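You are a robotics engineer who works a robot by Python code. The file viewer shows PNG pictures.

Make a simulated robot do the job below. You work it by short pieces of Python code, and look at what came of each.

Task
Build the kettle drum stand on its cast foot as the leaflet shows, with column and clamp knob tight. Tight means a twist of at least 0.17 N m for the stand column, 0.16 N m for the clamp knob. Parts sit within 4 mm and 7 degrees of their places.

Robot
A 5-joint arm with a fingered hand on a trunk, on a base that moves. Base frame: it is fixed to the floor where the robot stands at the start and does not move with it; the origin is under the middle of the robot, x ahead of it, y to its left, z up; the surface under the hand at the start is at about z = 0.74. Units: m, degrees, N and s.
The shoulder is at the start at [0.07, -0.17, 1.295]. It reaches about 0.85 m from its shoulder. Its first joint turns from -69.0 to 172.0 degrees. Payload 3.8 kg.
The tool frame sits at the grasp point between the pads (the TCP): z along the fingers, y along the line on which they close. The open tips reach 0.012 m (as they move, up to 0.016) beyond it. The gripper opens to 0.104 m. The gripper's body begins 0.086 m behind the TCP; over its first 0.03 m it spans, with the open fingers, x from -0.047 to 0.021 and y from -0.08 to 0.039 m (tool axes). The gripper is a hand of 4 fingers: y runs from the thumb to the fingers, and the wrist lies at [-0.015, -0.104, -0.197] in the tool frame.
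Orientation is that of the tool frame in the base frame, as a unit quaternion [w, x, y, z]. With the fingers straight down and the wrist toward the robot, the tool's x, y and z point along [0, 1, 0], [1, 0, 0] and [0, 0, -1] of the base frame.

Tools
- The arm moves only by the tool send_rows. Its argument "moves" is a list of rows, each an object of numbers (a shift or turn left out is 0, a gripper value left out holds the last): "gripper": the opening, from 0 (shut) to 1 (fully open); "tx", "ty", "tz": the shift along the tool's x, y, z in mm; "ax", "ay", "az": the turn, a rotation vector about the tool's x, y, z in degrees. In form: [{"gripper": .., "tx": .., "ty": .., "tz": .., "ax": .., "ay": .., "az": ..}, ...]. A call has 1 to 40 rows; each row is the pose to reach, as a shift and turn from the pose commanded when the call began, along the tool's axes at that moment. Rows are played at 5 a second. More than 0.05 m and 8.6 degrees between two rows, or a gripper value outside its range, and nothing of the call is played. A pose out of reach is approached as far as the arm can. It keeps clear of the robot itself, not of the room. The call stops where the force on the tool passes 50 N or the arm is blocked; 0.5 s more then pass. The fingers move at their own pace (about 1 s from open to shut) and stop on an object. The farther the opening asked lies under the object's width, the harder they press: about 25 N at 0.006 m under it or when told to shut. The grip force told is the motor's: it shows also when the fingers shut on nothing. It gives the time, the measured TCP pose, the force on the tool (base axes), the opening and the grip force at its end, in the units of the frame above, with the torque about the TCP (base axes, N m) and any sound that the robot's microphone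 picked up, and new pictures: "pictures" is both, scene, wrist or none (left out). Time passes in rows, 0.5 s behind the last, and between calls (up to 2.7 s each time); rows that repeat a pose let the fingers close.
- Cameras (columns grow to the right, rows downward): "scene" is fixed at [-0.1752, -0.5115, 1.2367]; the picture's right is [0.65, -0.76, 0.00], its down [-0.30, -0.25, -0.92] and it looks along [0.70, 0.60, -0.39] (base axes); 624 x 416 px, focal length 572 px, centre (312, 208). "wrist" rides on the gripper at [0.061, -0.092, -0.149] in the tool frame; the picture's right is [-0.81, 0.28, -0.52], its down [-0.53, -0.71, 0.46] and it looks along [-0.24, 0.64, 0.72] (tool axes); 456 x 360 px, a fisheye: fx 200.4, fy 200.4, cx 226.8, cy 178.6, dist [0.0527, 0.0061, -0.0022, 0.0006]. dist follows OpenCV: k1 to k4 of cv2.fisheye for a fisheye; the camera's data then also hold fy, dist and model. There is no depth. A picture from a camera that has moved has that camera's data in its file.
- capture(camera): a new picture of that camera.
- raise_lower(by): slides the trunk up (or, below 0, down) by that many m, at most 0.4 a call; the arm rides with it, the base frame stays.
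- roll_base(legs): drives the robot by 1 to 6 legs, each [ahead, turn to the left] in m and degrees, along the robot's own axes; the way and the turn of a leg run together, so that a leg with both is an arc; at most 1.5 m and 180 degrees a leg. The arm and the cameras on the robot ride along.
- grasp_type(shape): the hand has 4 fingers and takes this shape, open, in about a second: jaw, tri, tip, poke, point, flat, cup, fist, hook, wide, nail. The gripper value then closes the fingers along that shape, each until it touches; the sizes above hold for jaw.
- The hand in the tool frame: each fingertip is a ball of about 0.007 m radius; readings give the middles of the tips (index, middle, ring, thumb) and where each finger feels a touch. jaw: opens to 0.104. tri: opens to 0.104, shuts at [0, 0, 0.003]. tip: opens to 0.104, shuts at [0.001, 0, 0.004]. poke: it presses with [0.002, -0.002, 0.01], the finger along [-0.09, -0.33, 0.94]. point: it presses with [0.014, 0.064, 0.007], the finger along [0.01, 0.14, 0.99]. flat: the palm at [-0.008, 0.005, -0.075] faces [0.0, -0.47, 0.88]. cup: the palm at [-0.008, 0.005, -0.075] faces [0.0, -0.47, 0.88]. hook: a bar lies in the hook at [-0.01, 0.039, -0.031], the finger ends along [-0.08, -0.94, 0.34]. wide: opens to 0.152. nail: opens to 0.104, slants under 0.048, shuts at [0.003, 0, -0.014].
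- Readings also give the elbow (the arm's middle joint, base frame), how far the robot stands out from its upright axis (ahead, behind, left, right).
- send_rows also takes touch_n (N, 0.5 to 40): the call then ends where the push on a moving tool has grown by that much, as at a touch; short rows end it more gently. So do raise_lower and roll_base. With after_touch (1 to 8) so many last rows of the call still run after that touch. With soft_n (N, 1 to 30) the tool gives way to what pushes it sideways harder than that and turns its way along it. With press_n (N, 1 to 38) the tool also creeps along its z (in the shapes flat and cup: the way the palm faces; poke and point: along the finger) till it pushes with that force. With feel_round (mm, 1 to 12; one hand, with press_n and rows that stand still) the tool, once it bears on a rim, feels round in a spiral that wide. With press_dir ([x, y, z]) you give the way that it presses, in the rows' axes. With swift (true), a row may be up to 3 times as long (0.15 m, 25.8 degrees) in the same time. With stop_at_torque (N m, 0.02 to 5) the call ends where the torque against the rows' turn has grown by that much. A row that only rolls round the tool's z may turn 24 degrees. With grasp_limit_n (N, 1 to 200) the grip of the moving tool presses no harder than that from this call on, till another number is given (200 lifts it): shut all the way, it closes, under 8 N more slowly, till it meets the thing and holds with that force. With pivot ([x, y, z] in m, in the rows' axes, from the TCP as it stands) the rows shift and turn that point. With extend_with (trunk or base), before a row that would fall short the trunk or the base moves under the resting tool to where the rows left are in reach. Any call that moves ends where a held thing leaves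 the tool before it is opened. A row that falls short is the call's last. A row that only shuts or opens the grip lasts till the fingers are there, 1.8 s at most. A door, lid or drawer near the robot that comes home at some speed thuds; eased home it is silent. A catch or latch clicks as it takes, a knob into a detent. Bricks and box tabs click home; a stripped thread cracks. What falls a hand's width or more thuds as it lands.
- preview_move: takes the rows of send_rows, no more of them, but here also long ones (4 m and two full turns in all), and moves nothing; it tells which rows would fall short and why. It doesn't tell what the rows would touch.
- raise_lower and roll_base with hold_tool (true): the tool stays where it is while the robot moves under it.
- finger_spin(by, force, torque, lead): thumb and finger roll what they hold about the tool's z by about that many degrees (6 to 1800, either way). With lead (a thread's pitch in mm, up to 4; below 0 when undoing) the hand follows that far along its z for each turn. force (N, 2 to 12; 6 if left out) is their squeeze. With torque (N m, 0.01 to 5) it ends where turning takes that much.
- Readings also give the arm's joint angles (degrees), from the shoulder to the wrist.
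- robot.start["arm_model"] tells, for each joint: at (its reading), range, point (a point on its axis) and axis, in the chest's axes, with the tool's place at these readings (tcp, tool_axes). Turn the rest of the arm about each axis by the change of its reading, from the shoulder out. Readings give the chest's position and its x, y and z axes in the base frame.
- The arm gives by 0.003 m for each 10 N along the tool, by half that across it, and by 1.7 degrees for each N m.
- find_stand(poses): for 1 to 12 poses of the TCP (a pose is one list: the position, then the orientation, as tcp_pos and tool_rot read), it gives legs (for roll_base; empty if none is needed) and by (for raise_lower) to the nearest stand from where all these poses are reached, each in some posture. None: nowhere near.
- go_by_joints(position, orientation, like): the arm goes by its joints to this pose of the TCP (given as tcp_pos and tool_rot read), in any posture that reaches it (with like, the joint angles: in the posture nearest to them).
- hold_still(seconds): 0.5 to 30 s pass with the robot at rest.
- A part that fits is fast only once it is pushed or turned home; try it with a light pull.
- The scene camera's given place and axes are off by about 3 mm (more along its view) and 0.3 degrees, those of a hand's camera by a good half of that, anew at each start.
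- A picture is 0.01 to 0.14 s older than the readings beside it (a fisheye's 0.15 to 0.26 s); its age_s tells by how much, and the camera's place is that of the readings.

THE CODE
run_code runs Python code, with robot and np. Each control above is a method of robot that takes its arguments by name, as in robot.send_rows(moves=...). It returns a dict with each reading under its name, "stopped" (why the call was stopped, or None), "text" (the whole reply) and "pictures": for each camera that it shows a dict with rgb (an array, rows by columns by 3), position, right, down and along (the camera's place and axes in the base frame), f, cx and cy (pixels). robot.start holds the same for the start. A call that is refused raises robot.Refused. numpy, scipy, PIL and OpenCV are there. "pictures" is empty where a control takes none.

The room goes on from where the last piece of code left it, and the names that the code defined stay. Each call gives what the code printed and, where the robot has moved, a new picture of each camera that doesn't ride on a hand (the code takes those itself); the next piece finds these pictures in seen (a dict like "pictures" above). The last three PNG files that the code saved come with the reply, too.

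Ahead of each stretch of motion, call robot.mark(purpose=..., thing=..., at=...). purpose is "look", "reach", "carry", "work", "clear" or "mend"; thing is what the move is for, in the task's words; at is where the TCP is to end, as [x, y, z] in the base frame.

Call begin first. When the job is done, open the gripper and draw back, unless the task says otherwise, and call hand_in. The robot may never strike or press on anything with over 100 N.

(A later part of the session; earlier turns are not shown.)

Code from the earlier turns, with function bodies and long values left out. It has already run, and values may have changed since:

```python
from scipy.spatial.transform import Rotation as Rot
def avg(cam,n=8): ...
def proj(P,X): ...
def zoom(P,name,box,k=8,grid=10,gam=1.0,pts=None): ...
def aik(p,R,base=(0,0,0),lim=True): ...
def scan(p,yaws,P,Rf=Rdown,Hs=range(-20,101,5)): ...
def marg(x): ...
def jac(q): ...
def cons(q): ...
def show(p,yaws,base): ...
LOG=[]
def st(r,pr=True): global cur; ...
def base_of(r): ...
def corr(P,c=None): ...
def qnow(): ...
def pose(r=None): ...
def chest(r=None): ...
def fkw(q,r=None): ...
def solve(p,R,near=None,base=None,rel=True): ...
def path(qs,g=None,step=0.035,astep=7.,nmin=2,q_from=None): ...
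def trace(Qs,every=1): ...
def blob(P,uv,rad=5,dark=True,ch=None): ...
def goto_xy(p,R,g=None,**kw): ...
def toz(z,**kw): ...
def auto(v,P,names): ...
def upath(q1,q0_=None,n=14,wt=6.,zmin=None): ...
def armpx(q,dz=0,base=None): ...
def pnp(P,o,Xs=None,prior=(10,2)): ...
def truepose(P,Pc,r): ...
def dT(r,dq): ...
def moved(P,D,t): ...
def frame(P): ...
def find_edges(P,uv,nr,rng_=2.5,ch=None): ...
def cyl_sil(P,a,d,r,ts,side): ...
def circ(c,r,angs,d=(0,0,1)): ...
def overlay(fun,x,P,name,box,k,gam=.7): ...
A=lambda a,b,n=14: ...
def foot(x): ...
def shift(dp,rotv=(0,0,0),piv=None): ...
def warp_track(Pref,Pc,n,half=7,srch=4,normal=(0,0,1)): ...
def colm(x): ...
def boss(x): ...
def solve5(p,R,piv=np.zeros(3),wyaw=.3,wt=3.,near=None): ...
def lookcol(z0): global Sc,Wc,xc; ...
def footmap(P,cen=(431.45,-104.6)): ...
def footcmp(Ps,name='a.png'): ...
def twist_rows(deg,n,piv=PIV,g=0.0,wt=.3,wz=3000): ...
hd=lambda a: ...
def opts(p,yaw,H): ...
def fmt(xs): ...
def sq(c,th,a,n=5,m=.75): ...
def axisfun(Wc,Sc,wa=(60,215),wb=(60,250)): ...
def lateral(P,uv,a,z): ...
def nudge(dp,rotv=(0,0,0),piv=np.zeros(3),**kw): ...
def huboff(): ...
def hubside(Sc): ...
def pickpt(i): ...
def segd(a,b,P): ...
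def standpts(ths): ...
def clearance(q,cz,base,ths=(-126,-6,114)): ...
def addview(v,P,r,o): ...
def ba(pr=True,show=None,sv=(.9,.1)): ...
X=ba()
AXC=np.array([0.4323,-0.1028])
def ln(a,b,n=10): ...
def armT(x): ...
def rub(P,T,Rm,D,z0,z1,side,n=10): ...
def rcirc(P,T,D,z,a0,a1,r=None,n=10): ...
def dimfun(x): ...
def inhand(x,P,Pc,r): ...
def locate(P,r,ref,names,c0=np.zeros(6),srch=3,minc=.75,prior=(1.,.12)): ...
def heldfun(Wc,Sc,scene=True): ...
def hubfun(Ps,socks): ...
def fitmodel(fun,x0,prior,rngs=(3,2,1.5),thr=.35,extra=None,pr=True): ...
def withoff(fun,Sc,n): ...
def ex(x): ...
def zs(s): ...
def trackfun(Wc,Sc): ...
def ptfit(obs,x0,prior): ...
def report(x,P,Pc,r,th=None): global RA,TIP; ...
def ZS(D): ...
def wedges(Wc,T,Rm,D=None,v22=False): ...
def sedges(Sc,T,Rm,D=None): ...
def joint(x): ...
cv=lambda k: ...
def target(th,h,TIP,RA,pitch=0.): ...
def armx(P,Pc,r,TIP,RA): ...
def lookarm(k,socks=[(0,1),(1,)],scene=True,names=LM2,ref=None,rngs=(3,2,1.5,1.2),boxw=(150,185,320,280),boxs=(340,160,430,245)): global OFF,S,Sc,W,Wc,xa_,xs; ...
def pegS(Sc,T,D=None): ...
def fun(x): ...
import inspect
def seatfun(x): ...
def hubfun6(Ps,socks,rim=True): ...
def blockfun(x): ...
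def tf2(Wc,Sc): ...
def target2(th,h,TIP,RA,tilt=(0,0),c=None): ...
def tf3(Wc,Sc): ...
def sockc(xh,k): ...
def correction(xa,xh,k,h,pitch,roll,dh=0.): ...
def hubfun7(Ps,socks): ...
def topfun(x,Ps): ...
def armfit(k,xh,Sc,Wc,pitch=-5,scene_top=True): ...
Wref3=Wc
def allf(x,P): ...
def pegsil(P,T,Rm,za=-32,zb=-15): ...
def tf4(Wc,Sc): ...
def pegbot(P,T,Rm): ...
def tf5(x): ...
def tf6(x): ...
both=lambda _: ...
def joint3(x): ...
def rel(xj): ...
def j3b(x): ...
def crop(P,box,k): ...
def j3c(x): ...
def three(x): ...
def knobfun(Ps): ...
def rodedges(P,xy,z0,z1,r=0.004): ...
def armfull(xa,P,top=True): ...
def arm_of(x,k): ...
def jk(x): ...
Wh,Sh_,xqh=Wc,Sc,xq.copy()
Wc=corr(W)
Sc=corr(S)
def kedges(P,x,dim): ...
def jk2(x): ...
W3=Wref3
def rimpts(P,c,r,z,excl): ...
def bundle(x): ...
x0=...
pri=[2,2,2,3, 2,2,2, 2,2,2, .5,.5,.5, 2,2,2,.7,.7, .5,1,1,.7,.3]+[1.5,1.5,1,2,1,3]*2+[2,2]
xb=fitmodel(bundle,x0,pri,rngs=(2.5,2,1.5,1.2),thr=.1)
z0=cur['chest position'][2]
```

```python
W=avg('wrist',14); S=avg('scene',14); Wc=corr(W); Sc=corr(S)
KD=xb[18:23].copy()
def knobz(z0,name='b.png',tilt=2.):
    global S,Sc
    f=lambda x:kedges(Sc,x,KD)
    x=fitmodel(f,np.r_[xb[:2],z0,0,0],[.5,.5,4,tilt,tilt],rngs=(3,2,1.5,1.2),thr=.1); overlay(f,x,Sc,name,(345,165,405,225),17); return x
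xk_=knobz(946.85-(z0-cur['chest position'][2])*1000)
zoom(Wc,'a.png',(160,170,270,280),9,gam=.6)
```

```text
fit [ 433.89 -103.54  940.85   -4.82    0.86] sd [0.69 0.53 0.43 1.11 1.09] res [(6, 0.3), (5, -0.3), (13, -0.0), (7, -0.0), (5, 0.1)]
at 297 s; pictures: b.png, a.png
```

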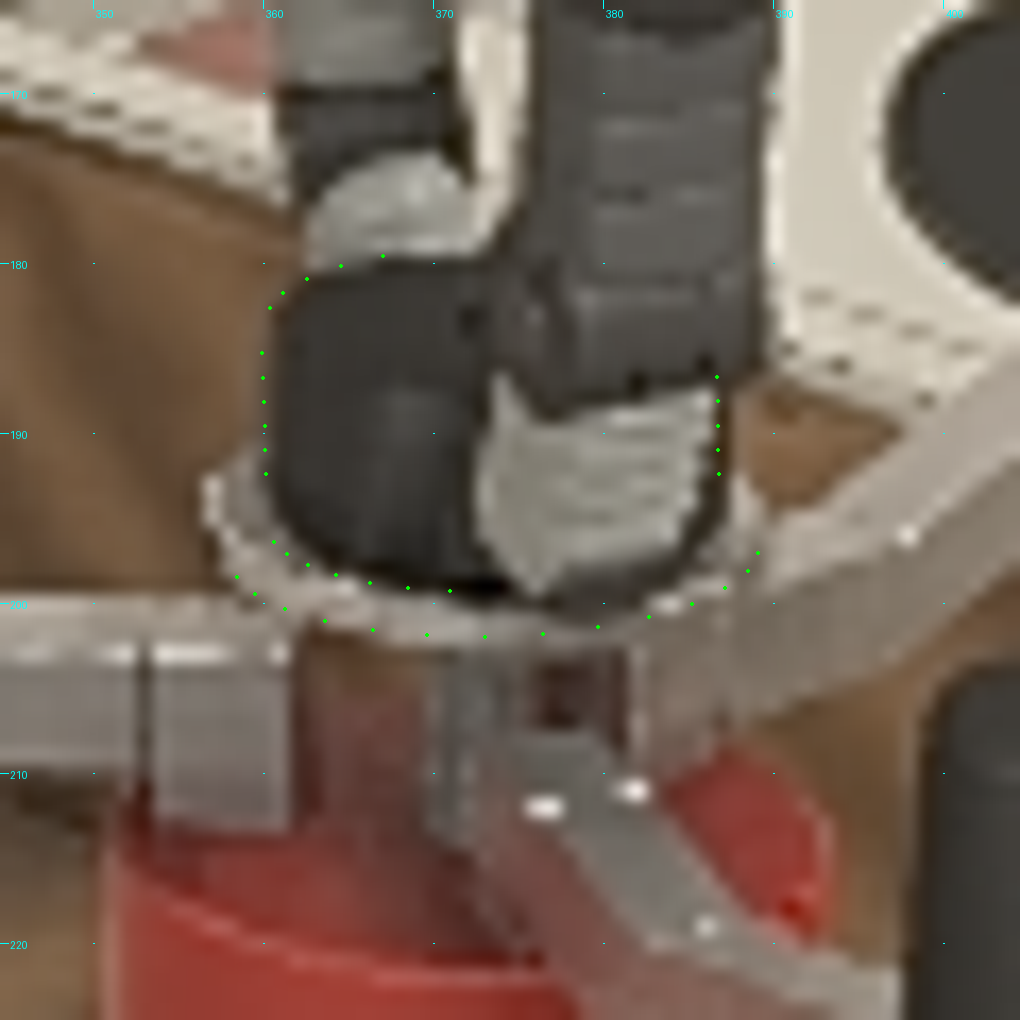

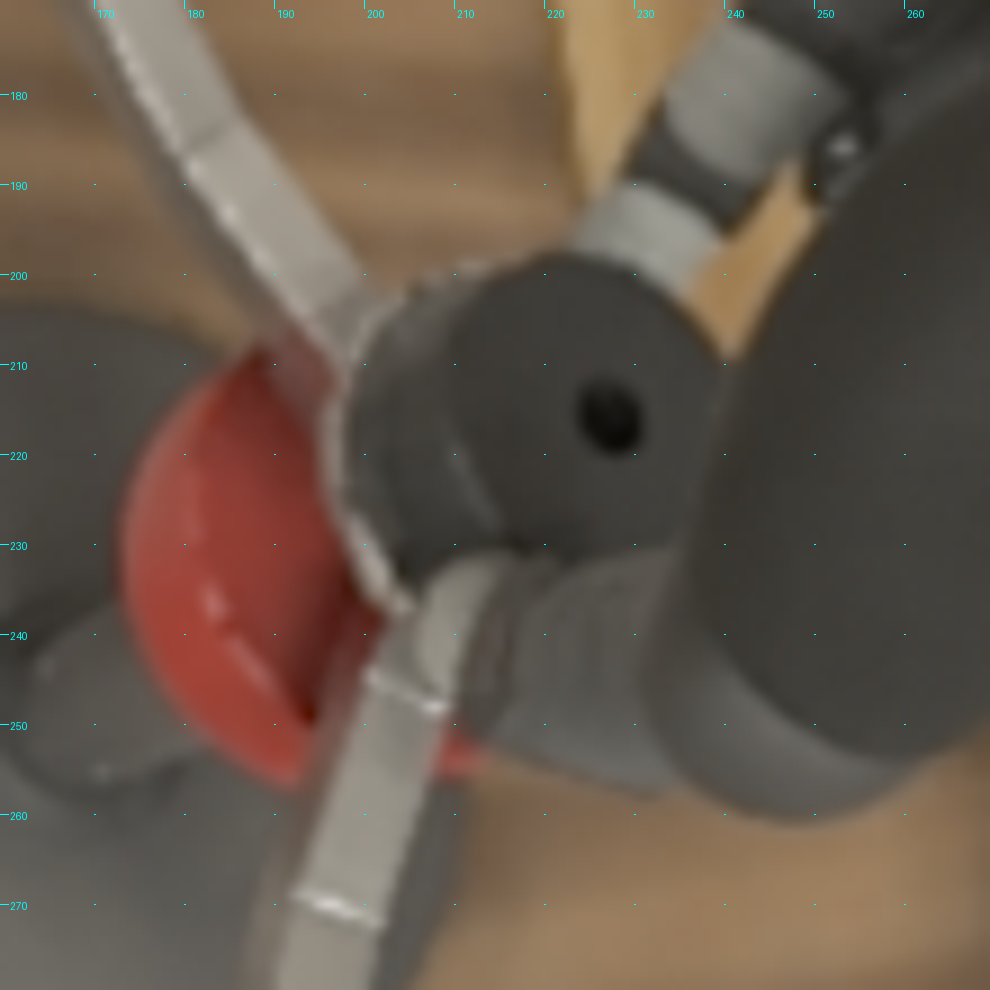

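```python
def cur_fun(y):
    x=xb.copy(); x[7:10]=y[5:8]; x[13:18]=y[:5]
    return [e for e in bundle(x) if e[0] is Wc or e[0] is Sc]
y0=np.r_[433.9,-103,940.8,-2,0,-1,-1,0]
y=fitmodel(cur_fun,y0,[2,2,2,4,4,2,2,2],rngs=(2.5,2,1.5,1.2),thr=.1); print('knob - rod',(y[:2]-xb[:2]).round(1))
up=Rot.from_rotvec(np.radians([y[3],y[4],0])).apply([0,0,1.]); print('up',up.round(3),'top - rod',(y[:2]+20.5*up[:2]-xb[:2]).round(1))
overlay(cur_fun,y,Wc,'a.png',(160,170,270,280),9,gam=.6); overlay(cur_fun,y,Sc,'b.png',(345,165,405,220),18)
zoom(W3,'c.png',(150,195,180,222),34,gam=1)
```

```text
fit [ 432.36 -103.94  941.01   -3.32    1.5    -1.11   -2.17    2.07] sd [0.22 0.34 0.32 0.9  0.81 0.1  0.1  0.21] res [(20, -0.1), (2, 0.1), (12, -0.1), (8, -0.1), (9, 0.0), (6, 0.4), (5, -0.2), (9, -0.0), (6, -0.2), (5, 0.1), (10, 0.0), (10, -0.2), (10, 0.0), (10, -0.1), (8, -0.1), (5, 0.3), (9, 0.0), (10, -0.1), (10, 0.2), (10, -0.1), (10, 0.0), (10, -0.2), (10, 0.1), (10, -0.0), (10, -0.2), (10, -0.1), (10, -0.4), (9, -0.2), (5, 0.1), (10, -0.2), (9, 0.3), (10, 0.1), (10, 0.2), (10, 0.2)]
knob - rod [-0.8 -1.2]
up [0.026 0.058 0.998] top - rod [-0.3  0. ]
at 297 s; pictures: a.png, b.png, c.png
```

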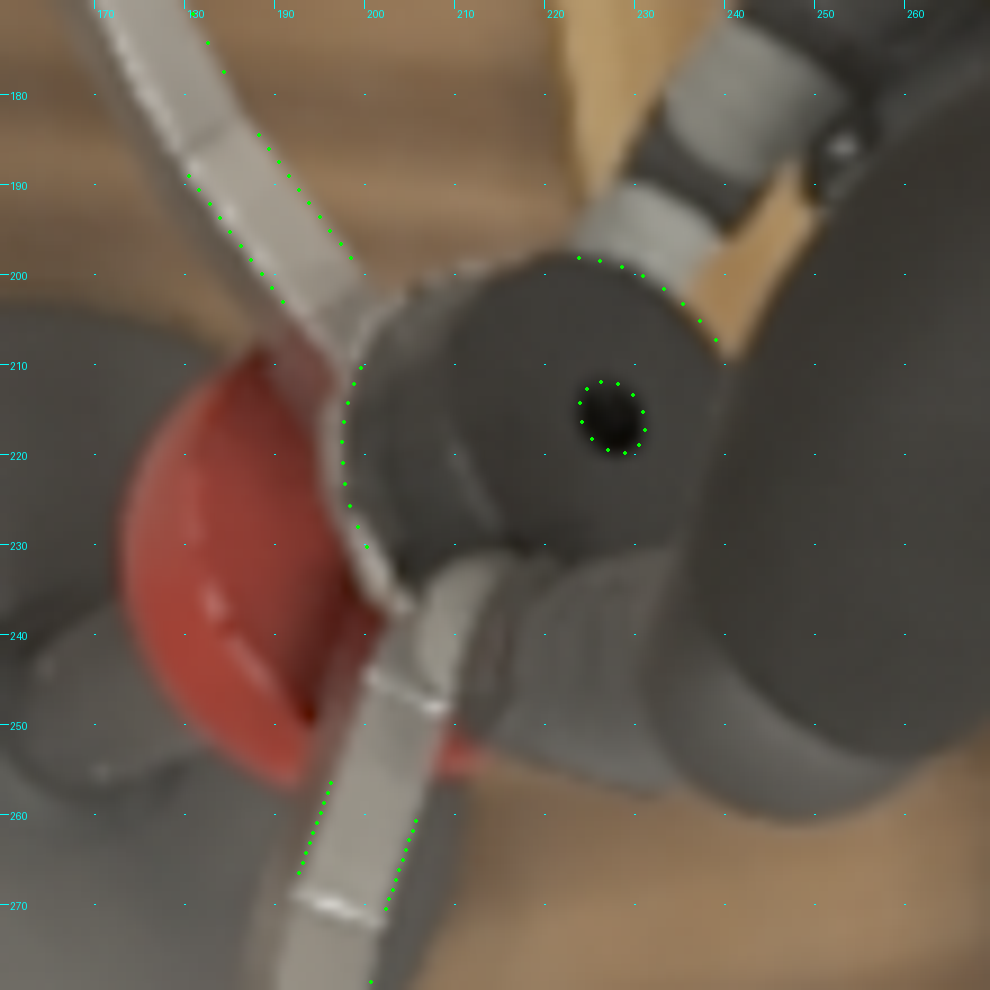

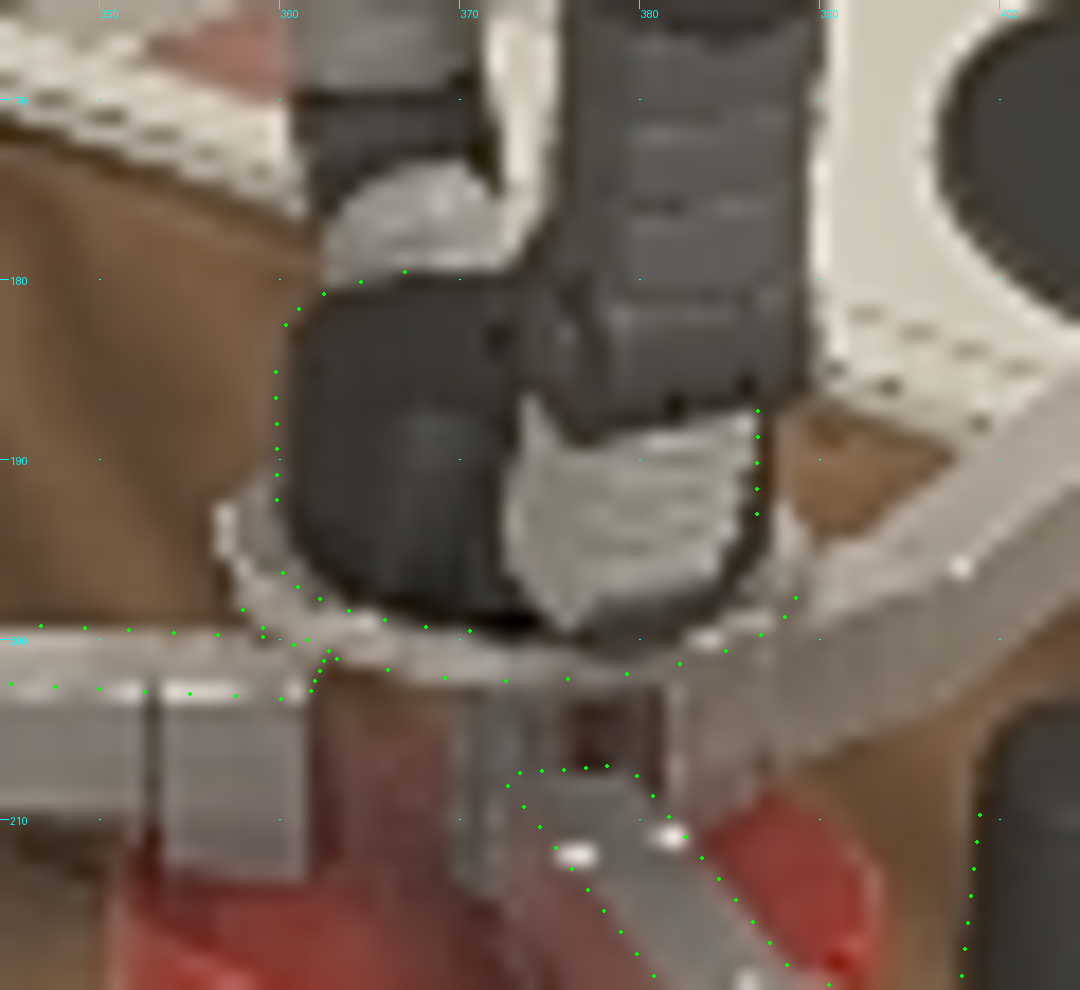

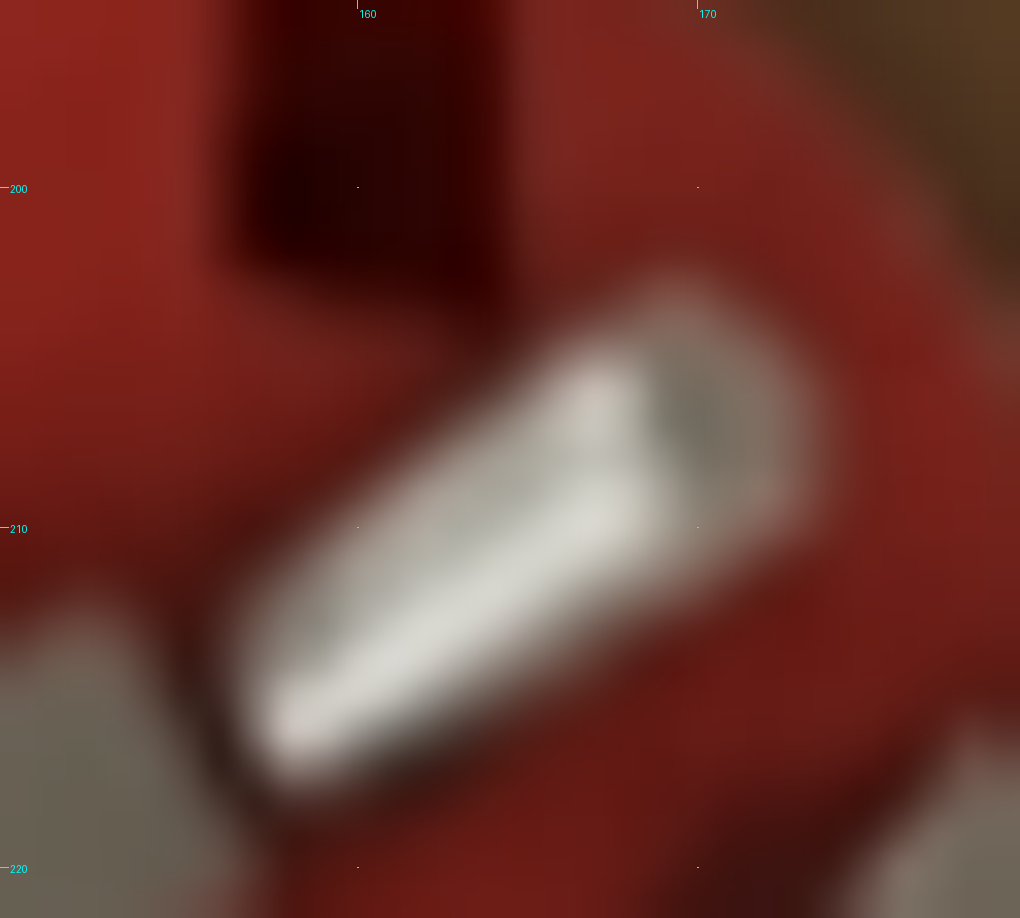

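```python
for tz in (3,6,10,20):
    r=robot.preview_move(moves=[{'tz':tz}]); print(tz,r['text'][:400].replace('\n',' | '))
print(cons(qnow()))
print(X['stud'],X['coltip'],X['colsh'],X['rodsh'])
```

```text
3 every row is in reach | fingertips at the last pose, as now bent (base frame): [[0.445, -0.086, 0.95], [0.437, -0.112, 1.013], [0.449, -0.123, 1.02], [0.416, -0.123, 0.953]]
6 would fall short: row 1 (row 1: the arm can't take that pose from this posture; short by 0.005 m and 0.0 degrees; no clear posture reaches the last pose from here; it does with the base -0.3 m ahead and 0.0 to the left and the trunk moved by -0.3; with extend_with the robot looks for a place from which the rows are in reach) | fingertips at the last pose, as now bent (base frame): [[0.445, -0.086, 0
10 would fall short: row 1 (row 1: the arm can't take that pose from this posture; short by 0.009 m and 0.0 degrees; no clear posture reaches the last pose from here; it does with the base -0.3 m ahead and 0.0 to the left and the trunk moved by -0.3; it does with the tool turned by [30.0, 4.0, 0.0] degrees about the base axes; with extend_with the robot looks for a place from which the rows are in re
20 would fall short: row 1 (row 1: the arm can't take that pose from this posture; short by 0.019 m and 0.0 degrees; no clear posture reaches the last pose from here; with extend_with the robot looks for a place from which the rows are in reach) | fingertips at the last pose, as now bent (base frame): [[0.445, -0.086, 0.933], [0.437, -0.112, 0.996], [0.449, -0.123, 1.003], [0.416, -0.123, 0.936]]
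[-0.58255615 -0.21184984  0.78469611  0.35229387 -1.05876572  0.0516803 ]
[ 0.43163828 -0.10365076  0.78395056] [0.63849719 0.03284116 0.92155972] [0.63792868 0.03285456 0.87102771] [ 0.43292342 -0.10240917  0.88989018]
at 297 s; pictures: scene
```

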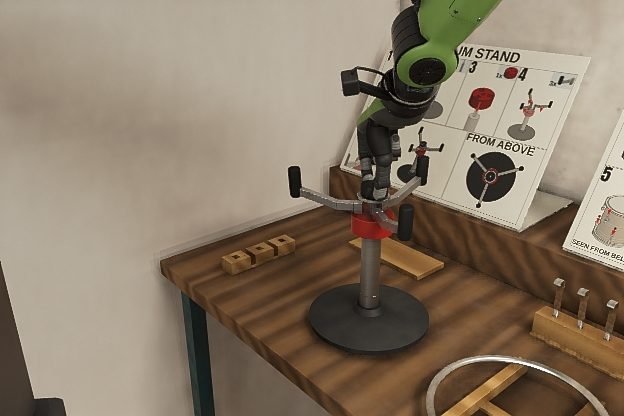

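```python
print([(l['chest position'][2],l['tcp_pos']) for l in LOG[11:16]])
Wt1,St1=Wc,Sc
z0=cur['chest position'][2]
r=st(robot.raise_lower(by=-0.004,touch_n=7)); print(z0-cur['chest position'][2], r['fingertips'])
```

```text
[(1.4257, [0.4309, -0.1073, 0.8994]), (1.4176, [0.4312, -0.1063, 0.8895]), (1.4176, [0.4309, -0.1064, 0.8871]), (1.4176, [0.4318, -0.1067, 0.8832]), (1.4176, [0.4316, -0.1053, 0.8829])]
t 298.1 stop None | tcp [0.4317, -0.1033, 0.9534] yaw 51.8 zaxis [-0.007 -0.002 -1.   ] | F [0.9, 1.5, 0.3] T [-0.03, -0.01, 0.02] | w 0.0304 11.1 | q [-53.9, 85.5, 0.0, 108.2, 0.0, -14.0, 80.0] chest [-0.1006, -0.0425, 1.4132]
    {'touch': [[0.0, 0.0191, 0.0037], None, None, [0.0009, -0.0174, 0.0025]]}
0.0034000000000000696 [[0.0013, 0.023, 0.0045], [-0.0085, -0.0026, -0.0578], [-0.0249, -0.004, -0.0659], [0.0011, -0.0232, 0.0014]]
at 298 s; pictures: scene
```

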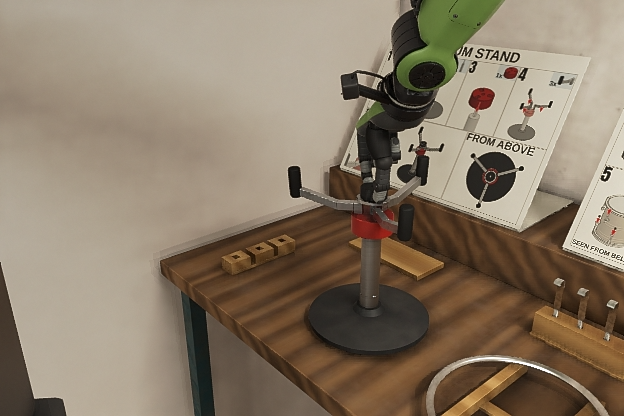

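```python
W=avg('wrist',14); S=avg('scene',14); Wc=corr(W); Sc=corr(S)
y0=np.r_[433.5,-103,938.5,-2,0,-1,-1,0]
y=fitmodel(cur_fun,y0,[2,2,3,4,4,2,2,2],rngs=(3,2.5,2,1.5,1.2),thr=.1); print('knob - rod',(y[:2]-xb[:2]).round(1))
zoom(Wc,'a.png',(160,170,270,280),9,gam=.6); zoom(Sc,'b.png',(345,165,405,225),17,gam=.7)
```

```text
fit [ 434.33 -101.29  935.5     0.82    3.54   -1.98   -0.99   -0.98] sd [0.22 0.31 0.27 0.8  0.86 0.1  0.1  0.2 ] res [(20, 0.1), (2, 0.2), (12, 0.0), (8, -0.1), (10, 0.0), (6, 0.2), (5, -0.3), (12, 0.1), (5, -0.1), (5, 0.1), (10, 0.0), (10, -0.2), (10, 0.2), (10, -0.0), (10, -0.1), (2, -0.0), (9, 0.1), (10, -0.1), (10, 0.2), (10, -0.1), (10, 0.1), (10, -0.2), (10, 0.1), (10, 0.0), (10, -0.0), (10, 0.0), (10, -0.4), (10, -0.3), (5, -0.1), (10, -0.3), (9, 0.2), (10, 0.1), (10, 0.1), (10, 0.2)]
knob - rod [1.2 1.5]
at 298 s; pictures: a.png, b.png
```

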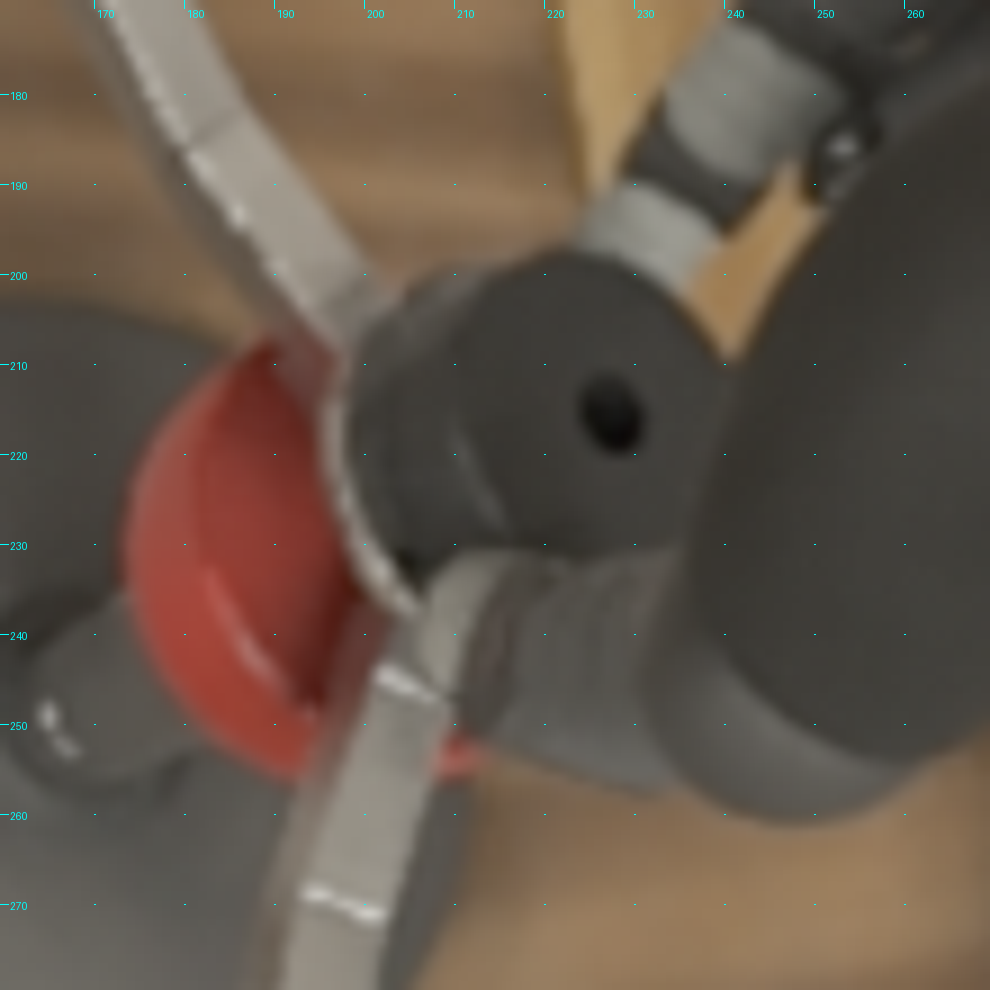

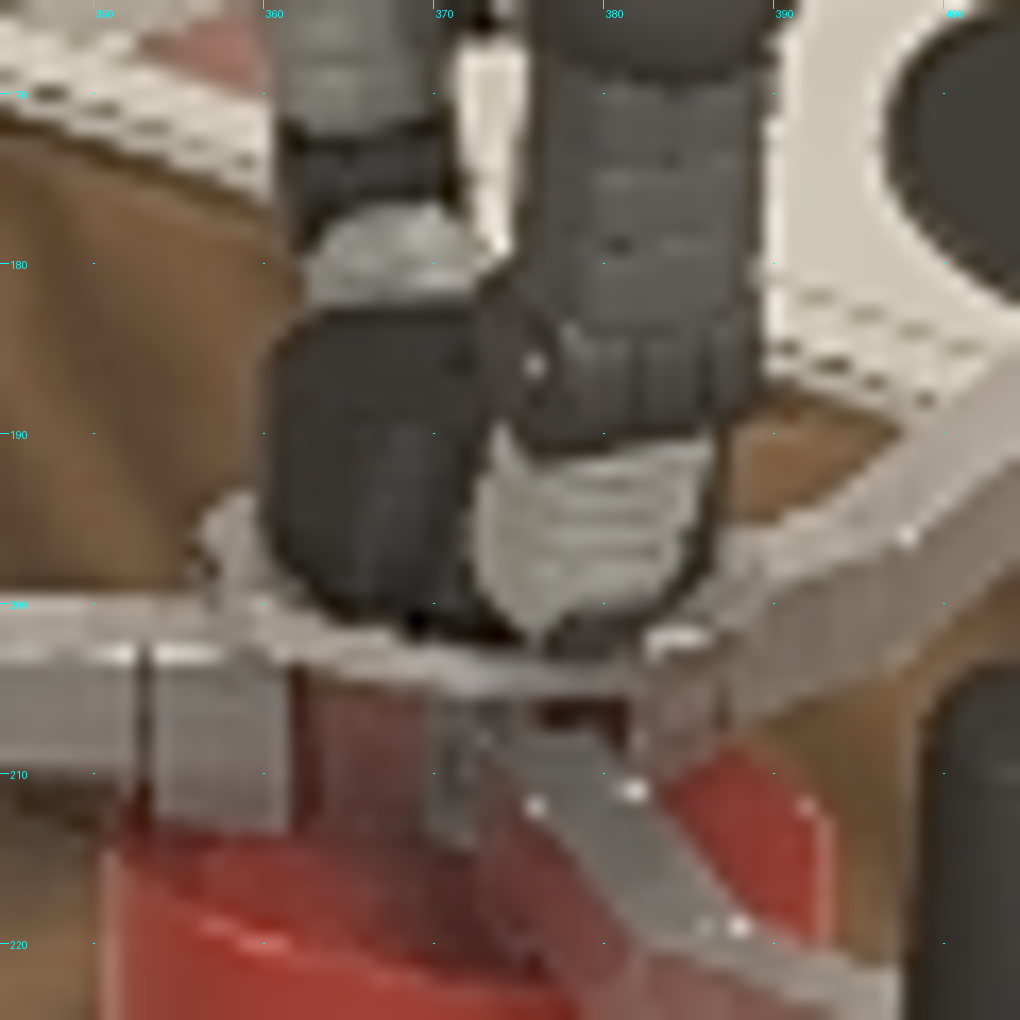

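```python
p,R=pose()
robot.mark(purpose='work',thing='clamp knob',at=[float(v) for v in p])
r=st(robot.finger_spin(by=360,force=8,torque=0.1)); print(r['text'])
```

```text
t 316.7 stop None | tcp [0.4315, -0.1038, 0.9534] yaw 51.8 zaxis [-0.006 -0.004 -1.   ] | F [0.0, 0.4, -0.1] T [0.0, 0.03, -0.01] | w 0.0395 0.0 | q [-54.0, 85.5, 0.0, 108.2, 0.0, -14.1, 80.1] chest [-0.1007, -0.0427, 1.4133]
    {'fingers rolled': 357.0, 'strokes': 9}
time: 316.7
tcp_pos: [0.4315, -0.1038, 0.9534]
tool_rot: [-0.002, 0.327, 0.945, -0.003]
contact_force: [0.0, 0.4, -0.1]
wrist_torque: [0.0, 0.03, -0.01]
grip_width: 0.0395
gripper_force: 0.0
shape: tip
fingertips: [[0.0063, 0.0271, 0.0048], [-0.0088, -0.0031, -0.05], [-0.0253, -0.0046, -0.059], [-0.006, -0.0273, 0.0035]]
joint angles: [-54.0, 85.5, 0.0, 108.2, 0.0, -14.1, 80.1]
elbow: [0.3047, -0.355, 1.3751]
trunk travel left (down, up): [-0.865, 0.075]
robot x, y, heading: [-0.1037, -0.0445, 45.0]
stands out: [0.384, 0.272, 0.309, 0.572]
chest position: [-0.1007, -0.0427, 1.4133]
chest axes: [[0.7072, 0.707, 0.0], [-0.707, 0.7072, 0.0003], [0.0002, -0.0002, 1.0]]
fingers rolled: 357.0
strokes: 9
at 317 s; pictures: scene
```

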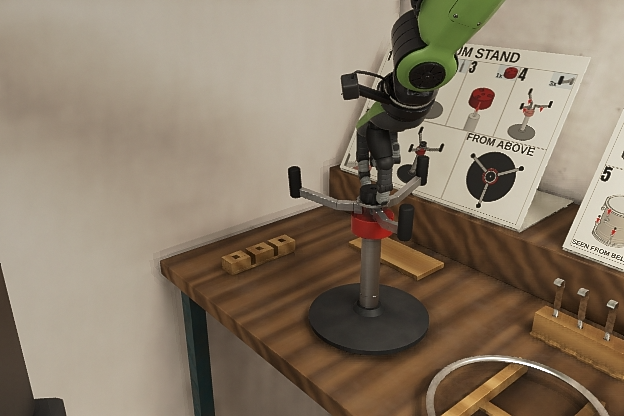

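```python
Wt2,St2=Wc,Sc
W=avg('wrist',14); S=avg('scene',14); Wc=corr(W); Sc=corr(S)
zoom(Wc,'a.png',(160,170,270,280),9,gam=.6); zoom(Sc,'b.png',(345,165,405,225),17,gam=.7)
def holepx(P,u0=(227,216)):
    g=P['rgb'].mean(2); u,v=int(u0[0]),int(u0[1]); sub=g[v-8:v+9,u-8:u+9]; w=np.clip(np.median(sub)*0.8-sub,0,None); vv,uu=np.mgrid[v-8:v+9,u-8:u+9]; return np.array([(w*uu).sum(),(w*vv).sum()])/w.sum()
print(holepx(Wt1),holepx(Wt2),holepx(Wc))
```

```text
[227.35242444 216.27514369] [227.55623524 216.12099725] [225.07727828 215.957632  ]
at 317 s; pictures: a.png, b.png
```

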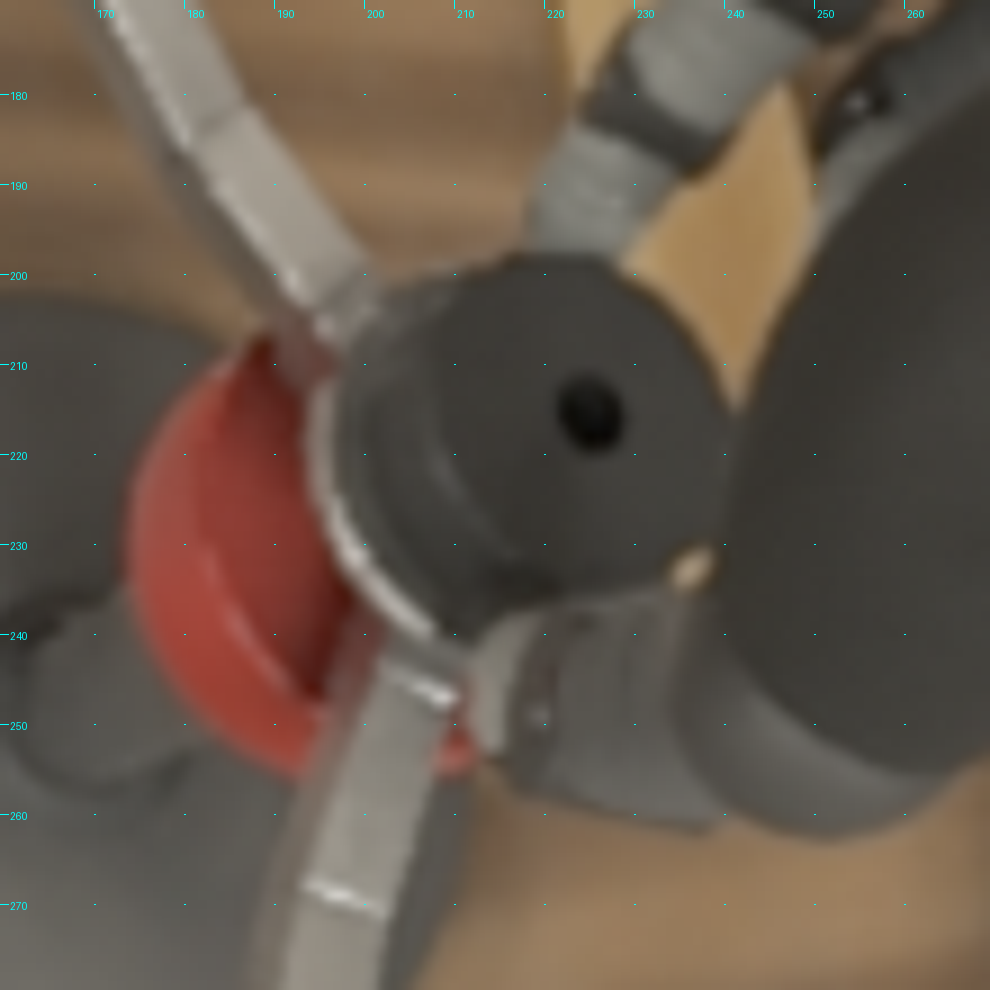

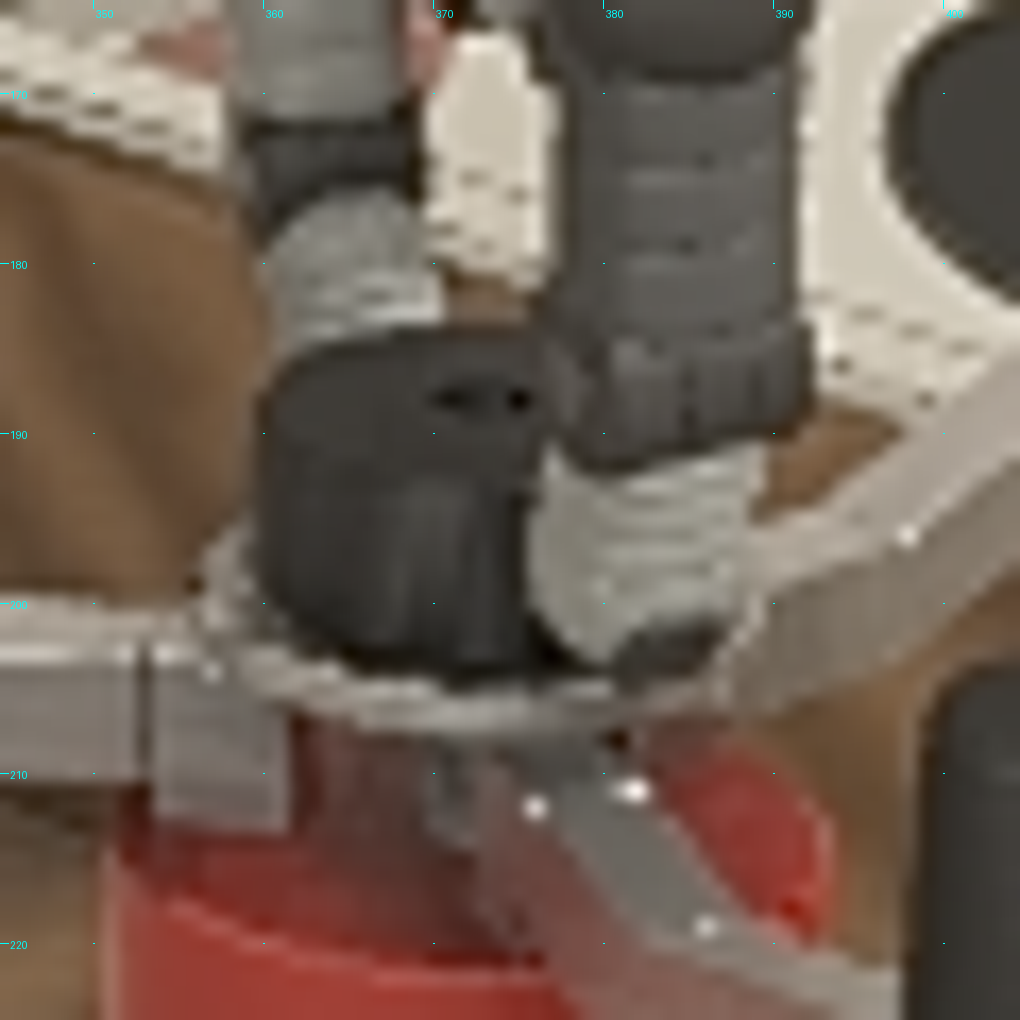

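```python
y0=np.r_[433.6,-102.3,933.5,0,0,-1,-1,0]
y=fitmodel(cur_fun,y0,[1,1,3,1,1,2,2,2],rngs=(2.5,2,1.5,1.2),thr=.1); print('knob - rod',(y[:2]-xb[:2]).round(1),'bottom',y[2])
for z in (950,952,954,956): print(z,proj(Sc,np.array([[433.6,-102.3,z]])/1000).round(2),proj(Wc,np.array([np.r_[y[:2],z]+y[5:8]])/1000).round(2))
overlay(cur_fun,y,Sc,'b.png',(345,175,405,225),18); H1=holepx(Wc); Wt3,St3=Wc,Sc
```

```text
fit [ 434.8  -101.02  932.68   -0.27   -0.12   -1.97   -1.15   -0.76] sd [0.2  0.24 0.24 0.61 0.64 0.11 0.1  0.21] res [(20, 0.2), (2, 0.1), (12, 0.1), (8, -0.0), (9, -0.1), (6, 0.1), (5, -0.2), (13, 0.1), (6, -0.0), (5, 0.1), (10, 0.0), (10, -0.1), (10, 0.1), (10, -0.2), (10, -0.2), (4, 0.2), (9, 0.0), (10, -0.1), (10, 0.1), (10, -0.1), (10, 0.0), (10, -0.1), (10, 0.1), (10, 0.1), (10, 0.1), (10, 0.0), (8, -0.8), (9, -0.5), (4, 0.7), (10, -0.5), (9, -0.1), (10, 0.3), (10, 0.3), (10, 0.4)]
knob - rod [1.6 1.8] bottom 932.6755574322736
950 [[372.94 190.57]] [[223.45 216.41]]
952 [[372.99 189.21]] [[224.52 215.76]]
954 [[373.05 187.85]] [[225.61 215.09]]
956 [[373.1  186.49]] [[226.71 214.42]]
at 317 s; pictures: b.png
```

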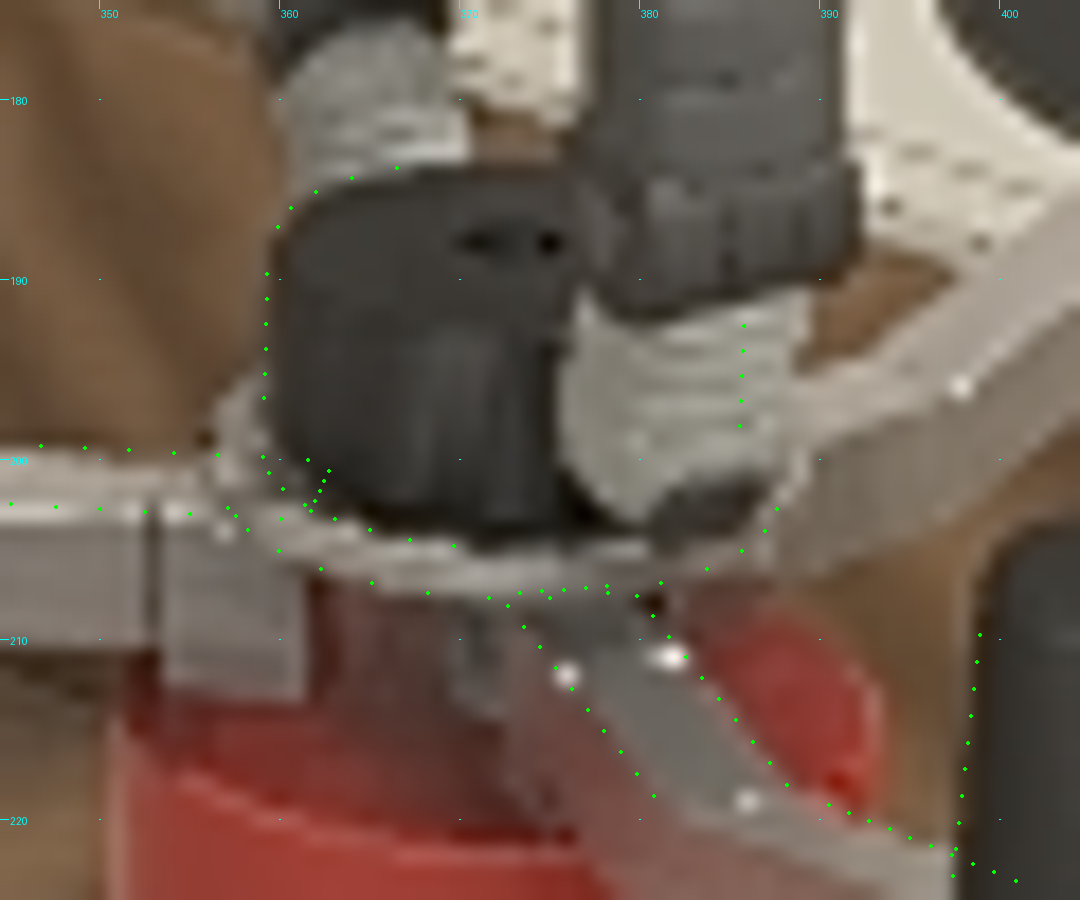

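```python
r=st(robot.finger_spin(by=400,force=8,torque=0.08)); print(r['text'][-200:])
```

```text
t 339.6 stop None | tcp [0.4323, -0.103, 0.9529] yaw 51.8 zaxis [-0.006 -0.004 -1.   ] | F [0.0, -0.2, -0.3] T [-0.03, 0.03, 0.01] | w 0.0367 0.0 | q [-54.0, 85.5, 0.0, 108.3, 0.0, -14.1, 80.0] chest [-0.1007, -0.0427, 1.4133]
    {'mean force': [0.06, -0.04, 0.12], 'fingers rolled': 399.0, 'strokes': 10}
ands out: [0.385, 0.272, 0.309, 0.572]
chest position: [-0.1007, -0.0427, 1.4133]
chest axes: [[0.7072, 0.707, 0.0], [-0.707, 0.7072, 0.0003], [0.0002, -0.0002, 1.0]]
fingers rolled: 399.0
strokes: 10
at 340 s; pictures: scene
```

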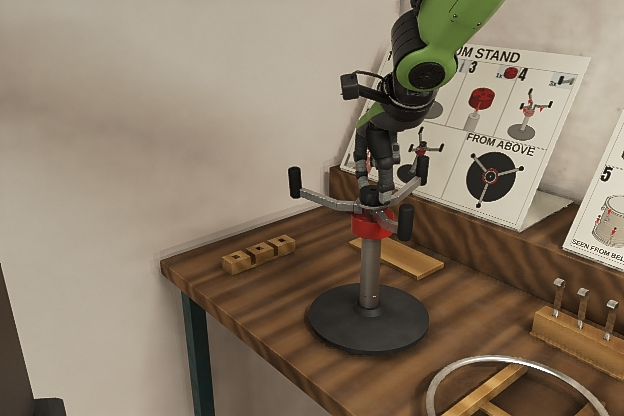

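```python
W=avg('wrist',14); S=avg('scene',14); Wc=corr(W); Sc=corr(S)
H2=holepx(Wc,(224,216)); print(H1,H2,'sunk mm',((H1-H2)@np.array([.54,-.33])/(.54**2+.33**2)).round(2))
zoom(Wc,'a.png',(160,170,270,280),9,gam=.6); zoom(Sc,'b.png',(345,165,405,225),17,gam=.7); Wt4,St4=Wc,Sc
```

```text
[225.07727828 215.957632  ] [224.38656789 216.55454821] sunk mm 1.42
at 340 s; pictures: a.png, b.png
```

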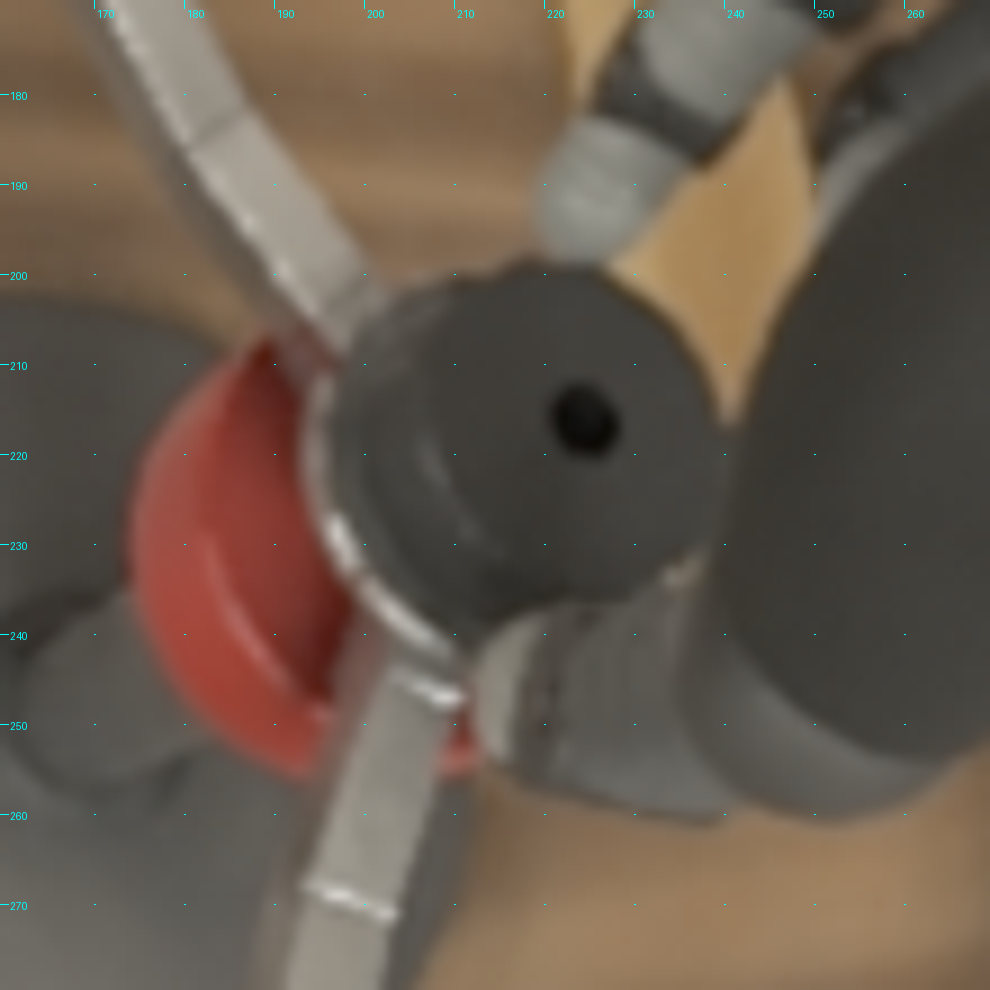

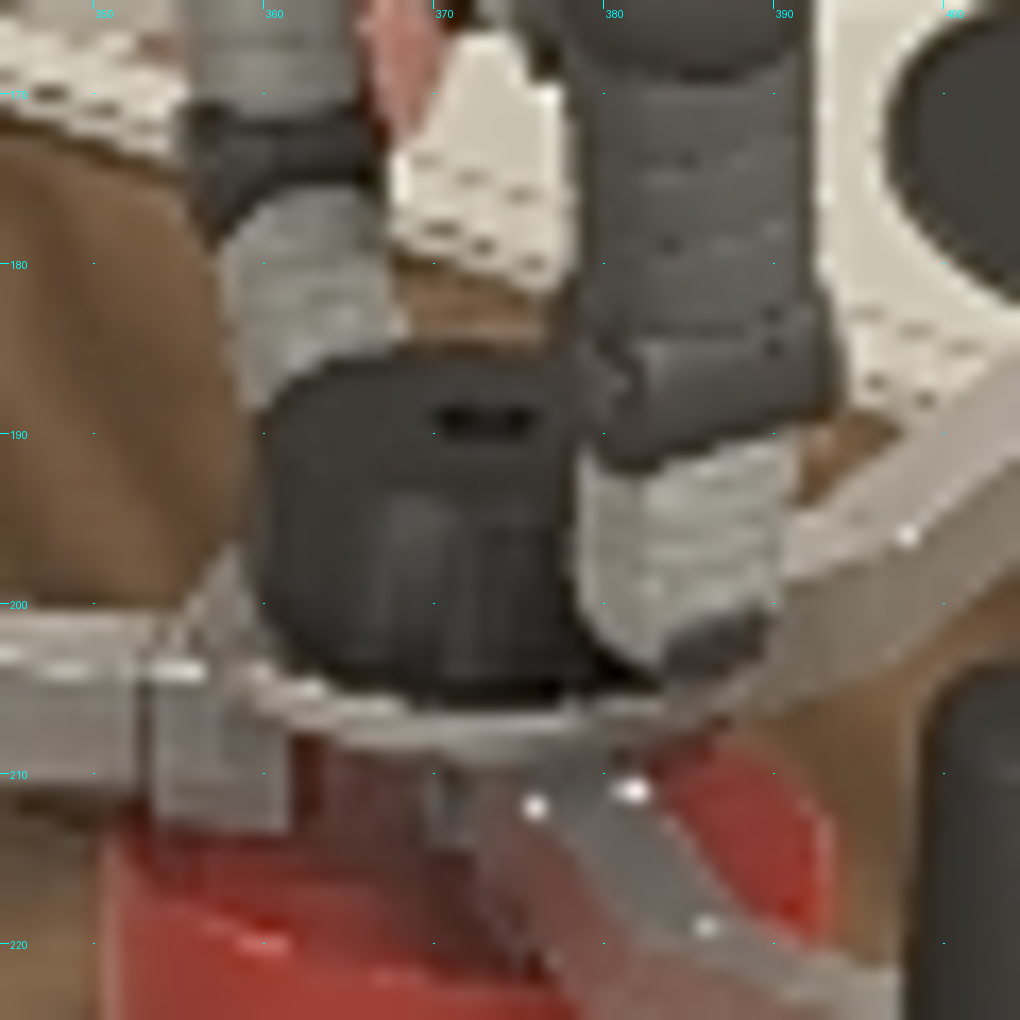

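```python
r=st(robot.finger_spin(by=320,force=8,torque=0.08)); print(r['text'][-260:])
```

```text
t 356.6 stop the twist at the wrist rose to the torque asked for | tcp [0.4324, -0.1031, 0.9529] yaw 51.8 zaxis [-0.006 -0.004 -1.   ] | F [0.6, -0.2, -0.4] T [0.0, -0.01, 0.03] | w 0.0413 0.0 | q [-54.0, 85.5, 0.0, 108.3, 0.0, -14.1, 80.0] chest [-0.1007, -0.0428, 1.4133]
    {'mean force': [-0.64, -1.2, -0.09], 'fingers rolled': 289.0, 'strokes': 7}
s out: [0.385, 0.272, 0.309, 0.572]
chest position: [-0.1007, -0.0428, 1.4133]
chest axes: [[0.7072, 0.707, 0.0001], [-0.707, 0.7072, 0.0004], [0.0002, -0.0003, 1.0]]
fingers rolled: 289.0
strokes: 7
stopped: the twist at the wrist rose to the torque asked for
at 357 s; pictures: scene
```

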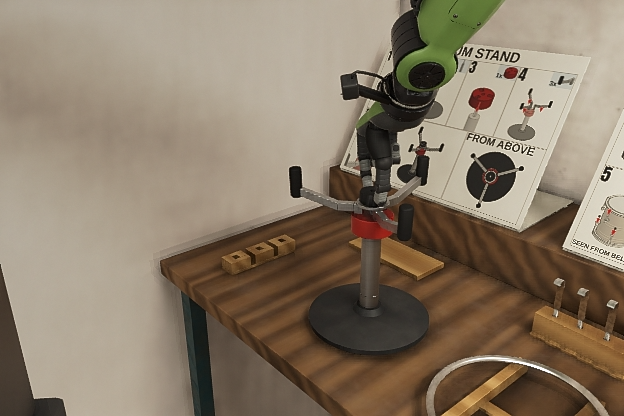

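```python
W=avg('wrist',14); S=avg('scene',14); Wc=corr(W); Sc=corr(S)
H3=holepx(Wc,(224,217)); print(H2,H3,'sunk mm',((H2-H3)@np.array([.54,-.33])/(.54**2+.33**2)).round(2))
zoom(Wc,'a.png',(160,170,270,280),9,gam=.6); zoom(Sc,'b.png',(280,150,430,250),8,gam=.7); Wt5,St5=Wc,Sc
```

```text
[224.38656789 216.55454821] [223.58678403 217.06193582] sunk mm 1.5
at 357 s; pictures: a.png, b.png
```

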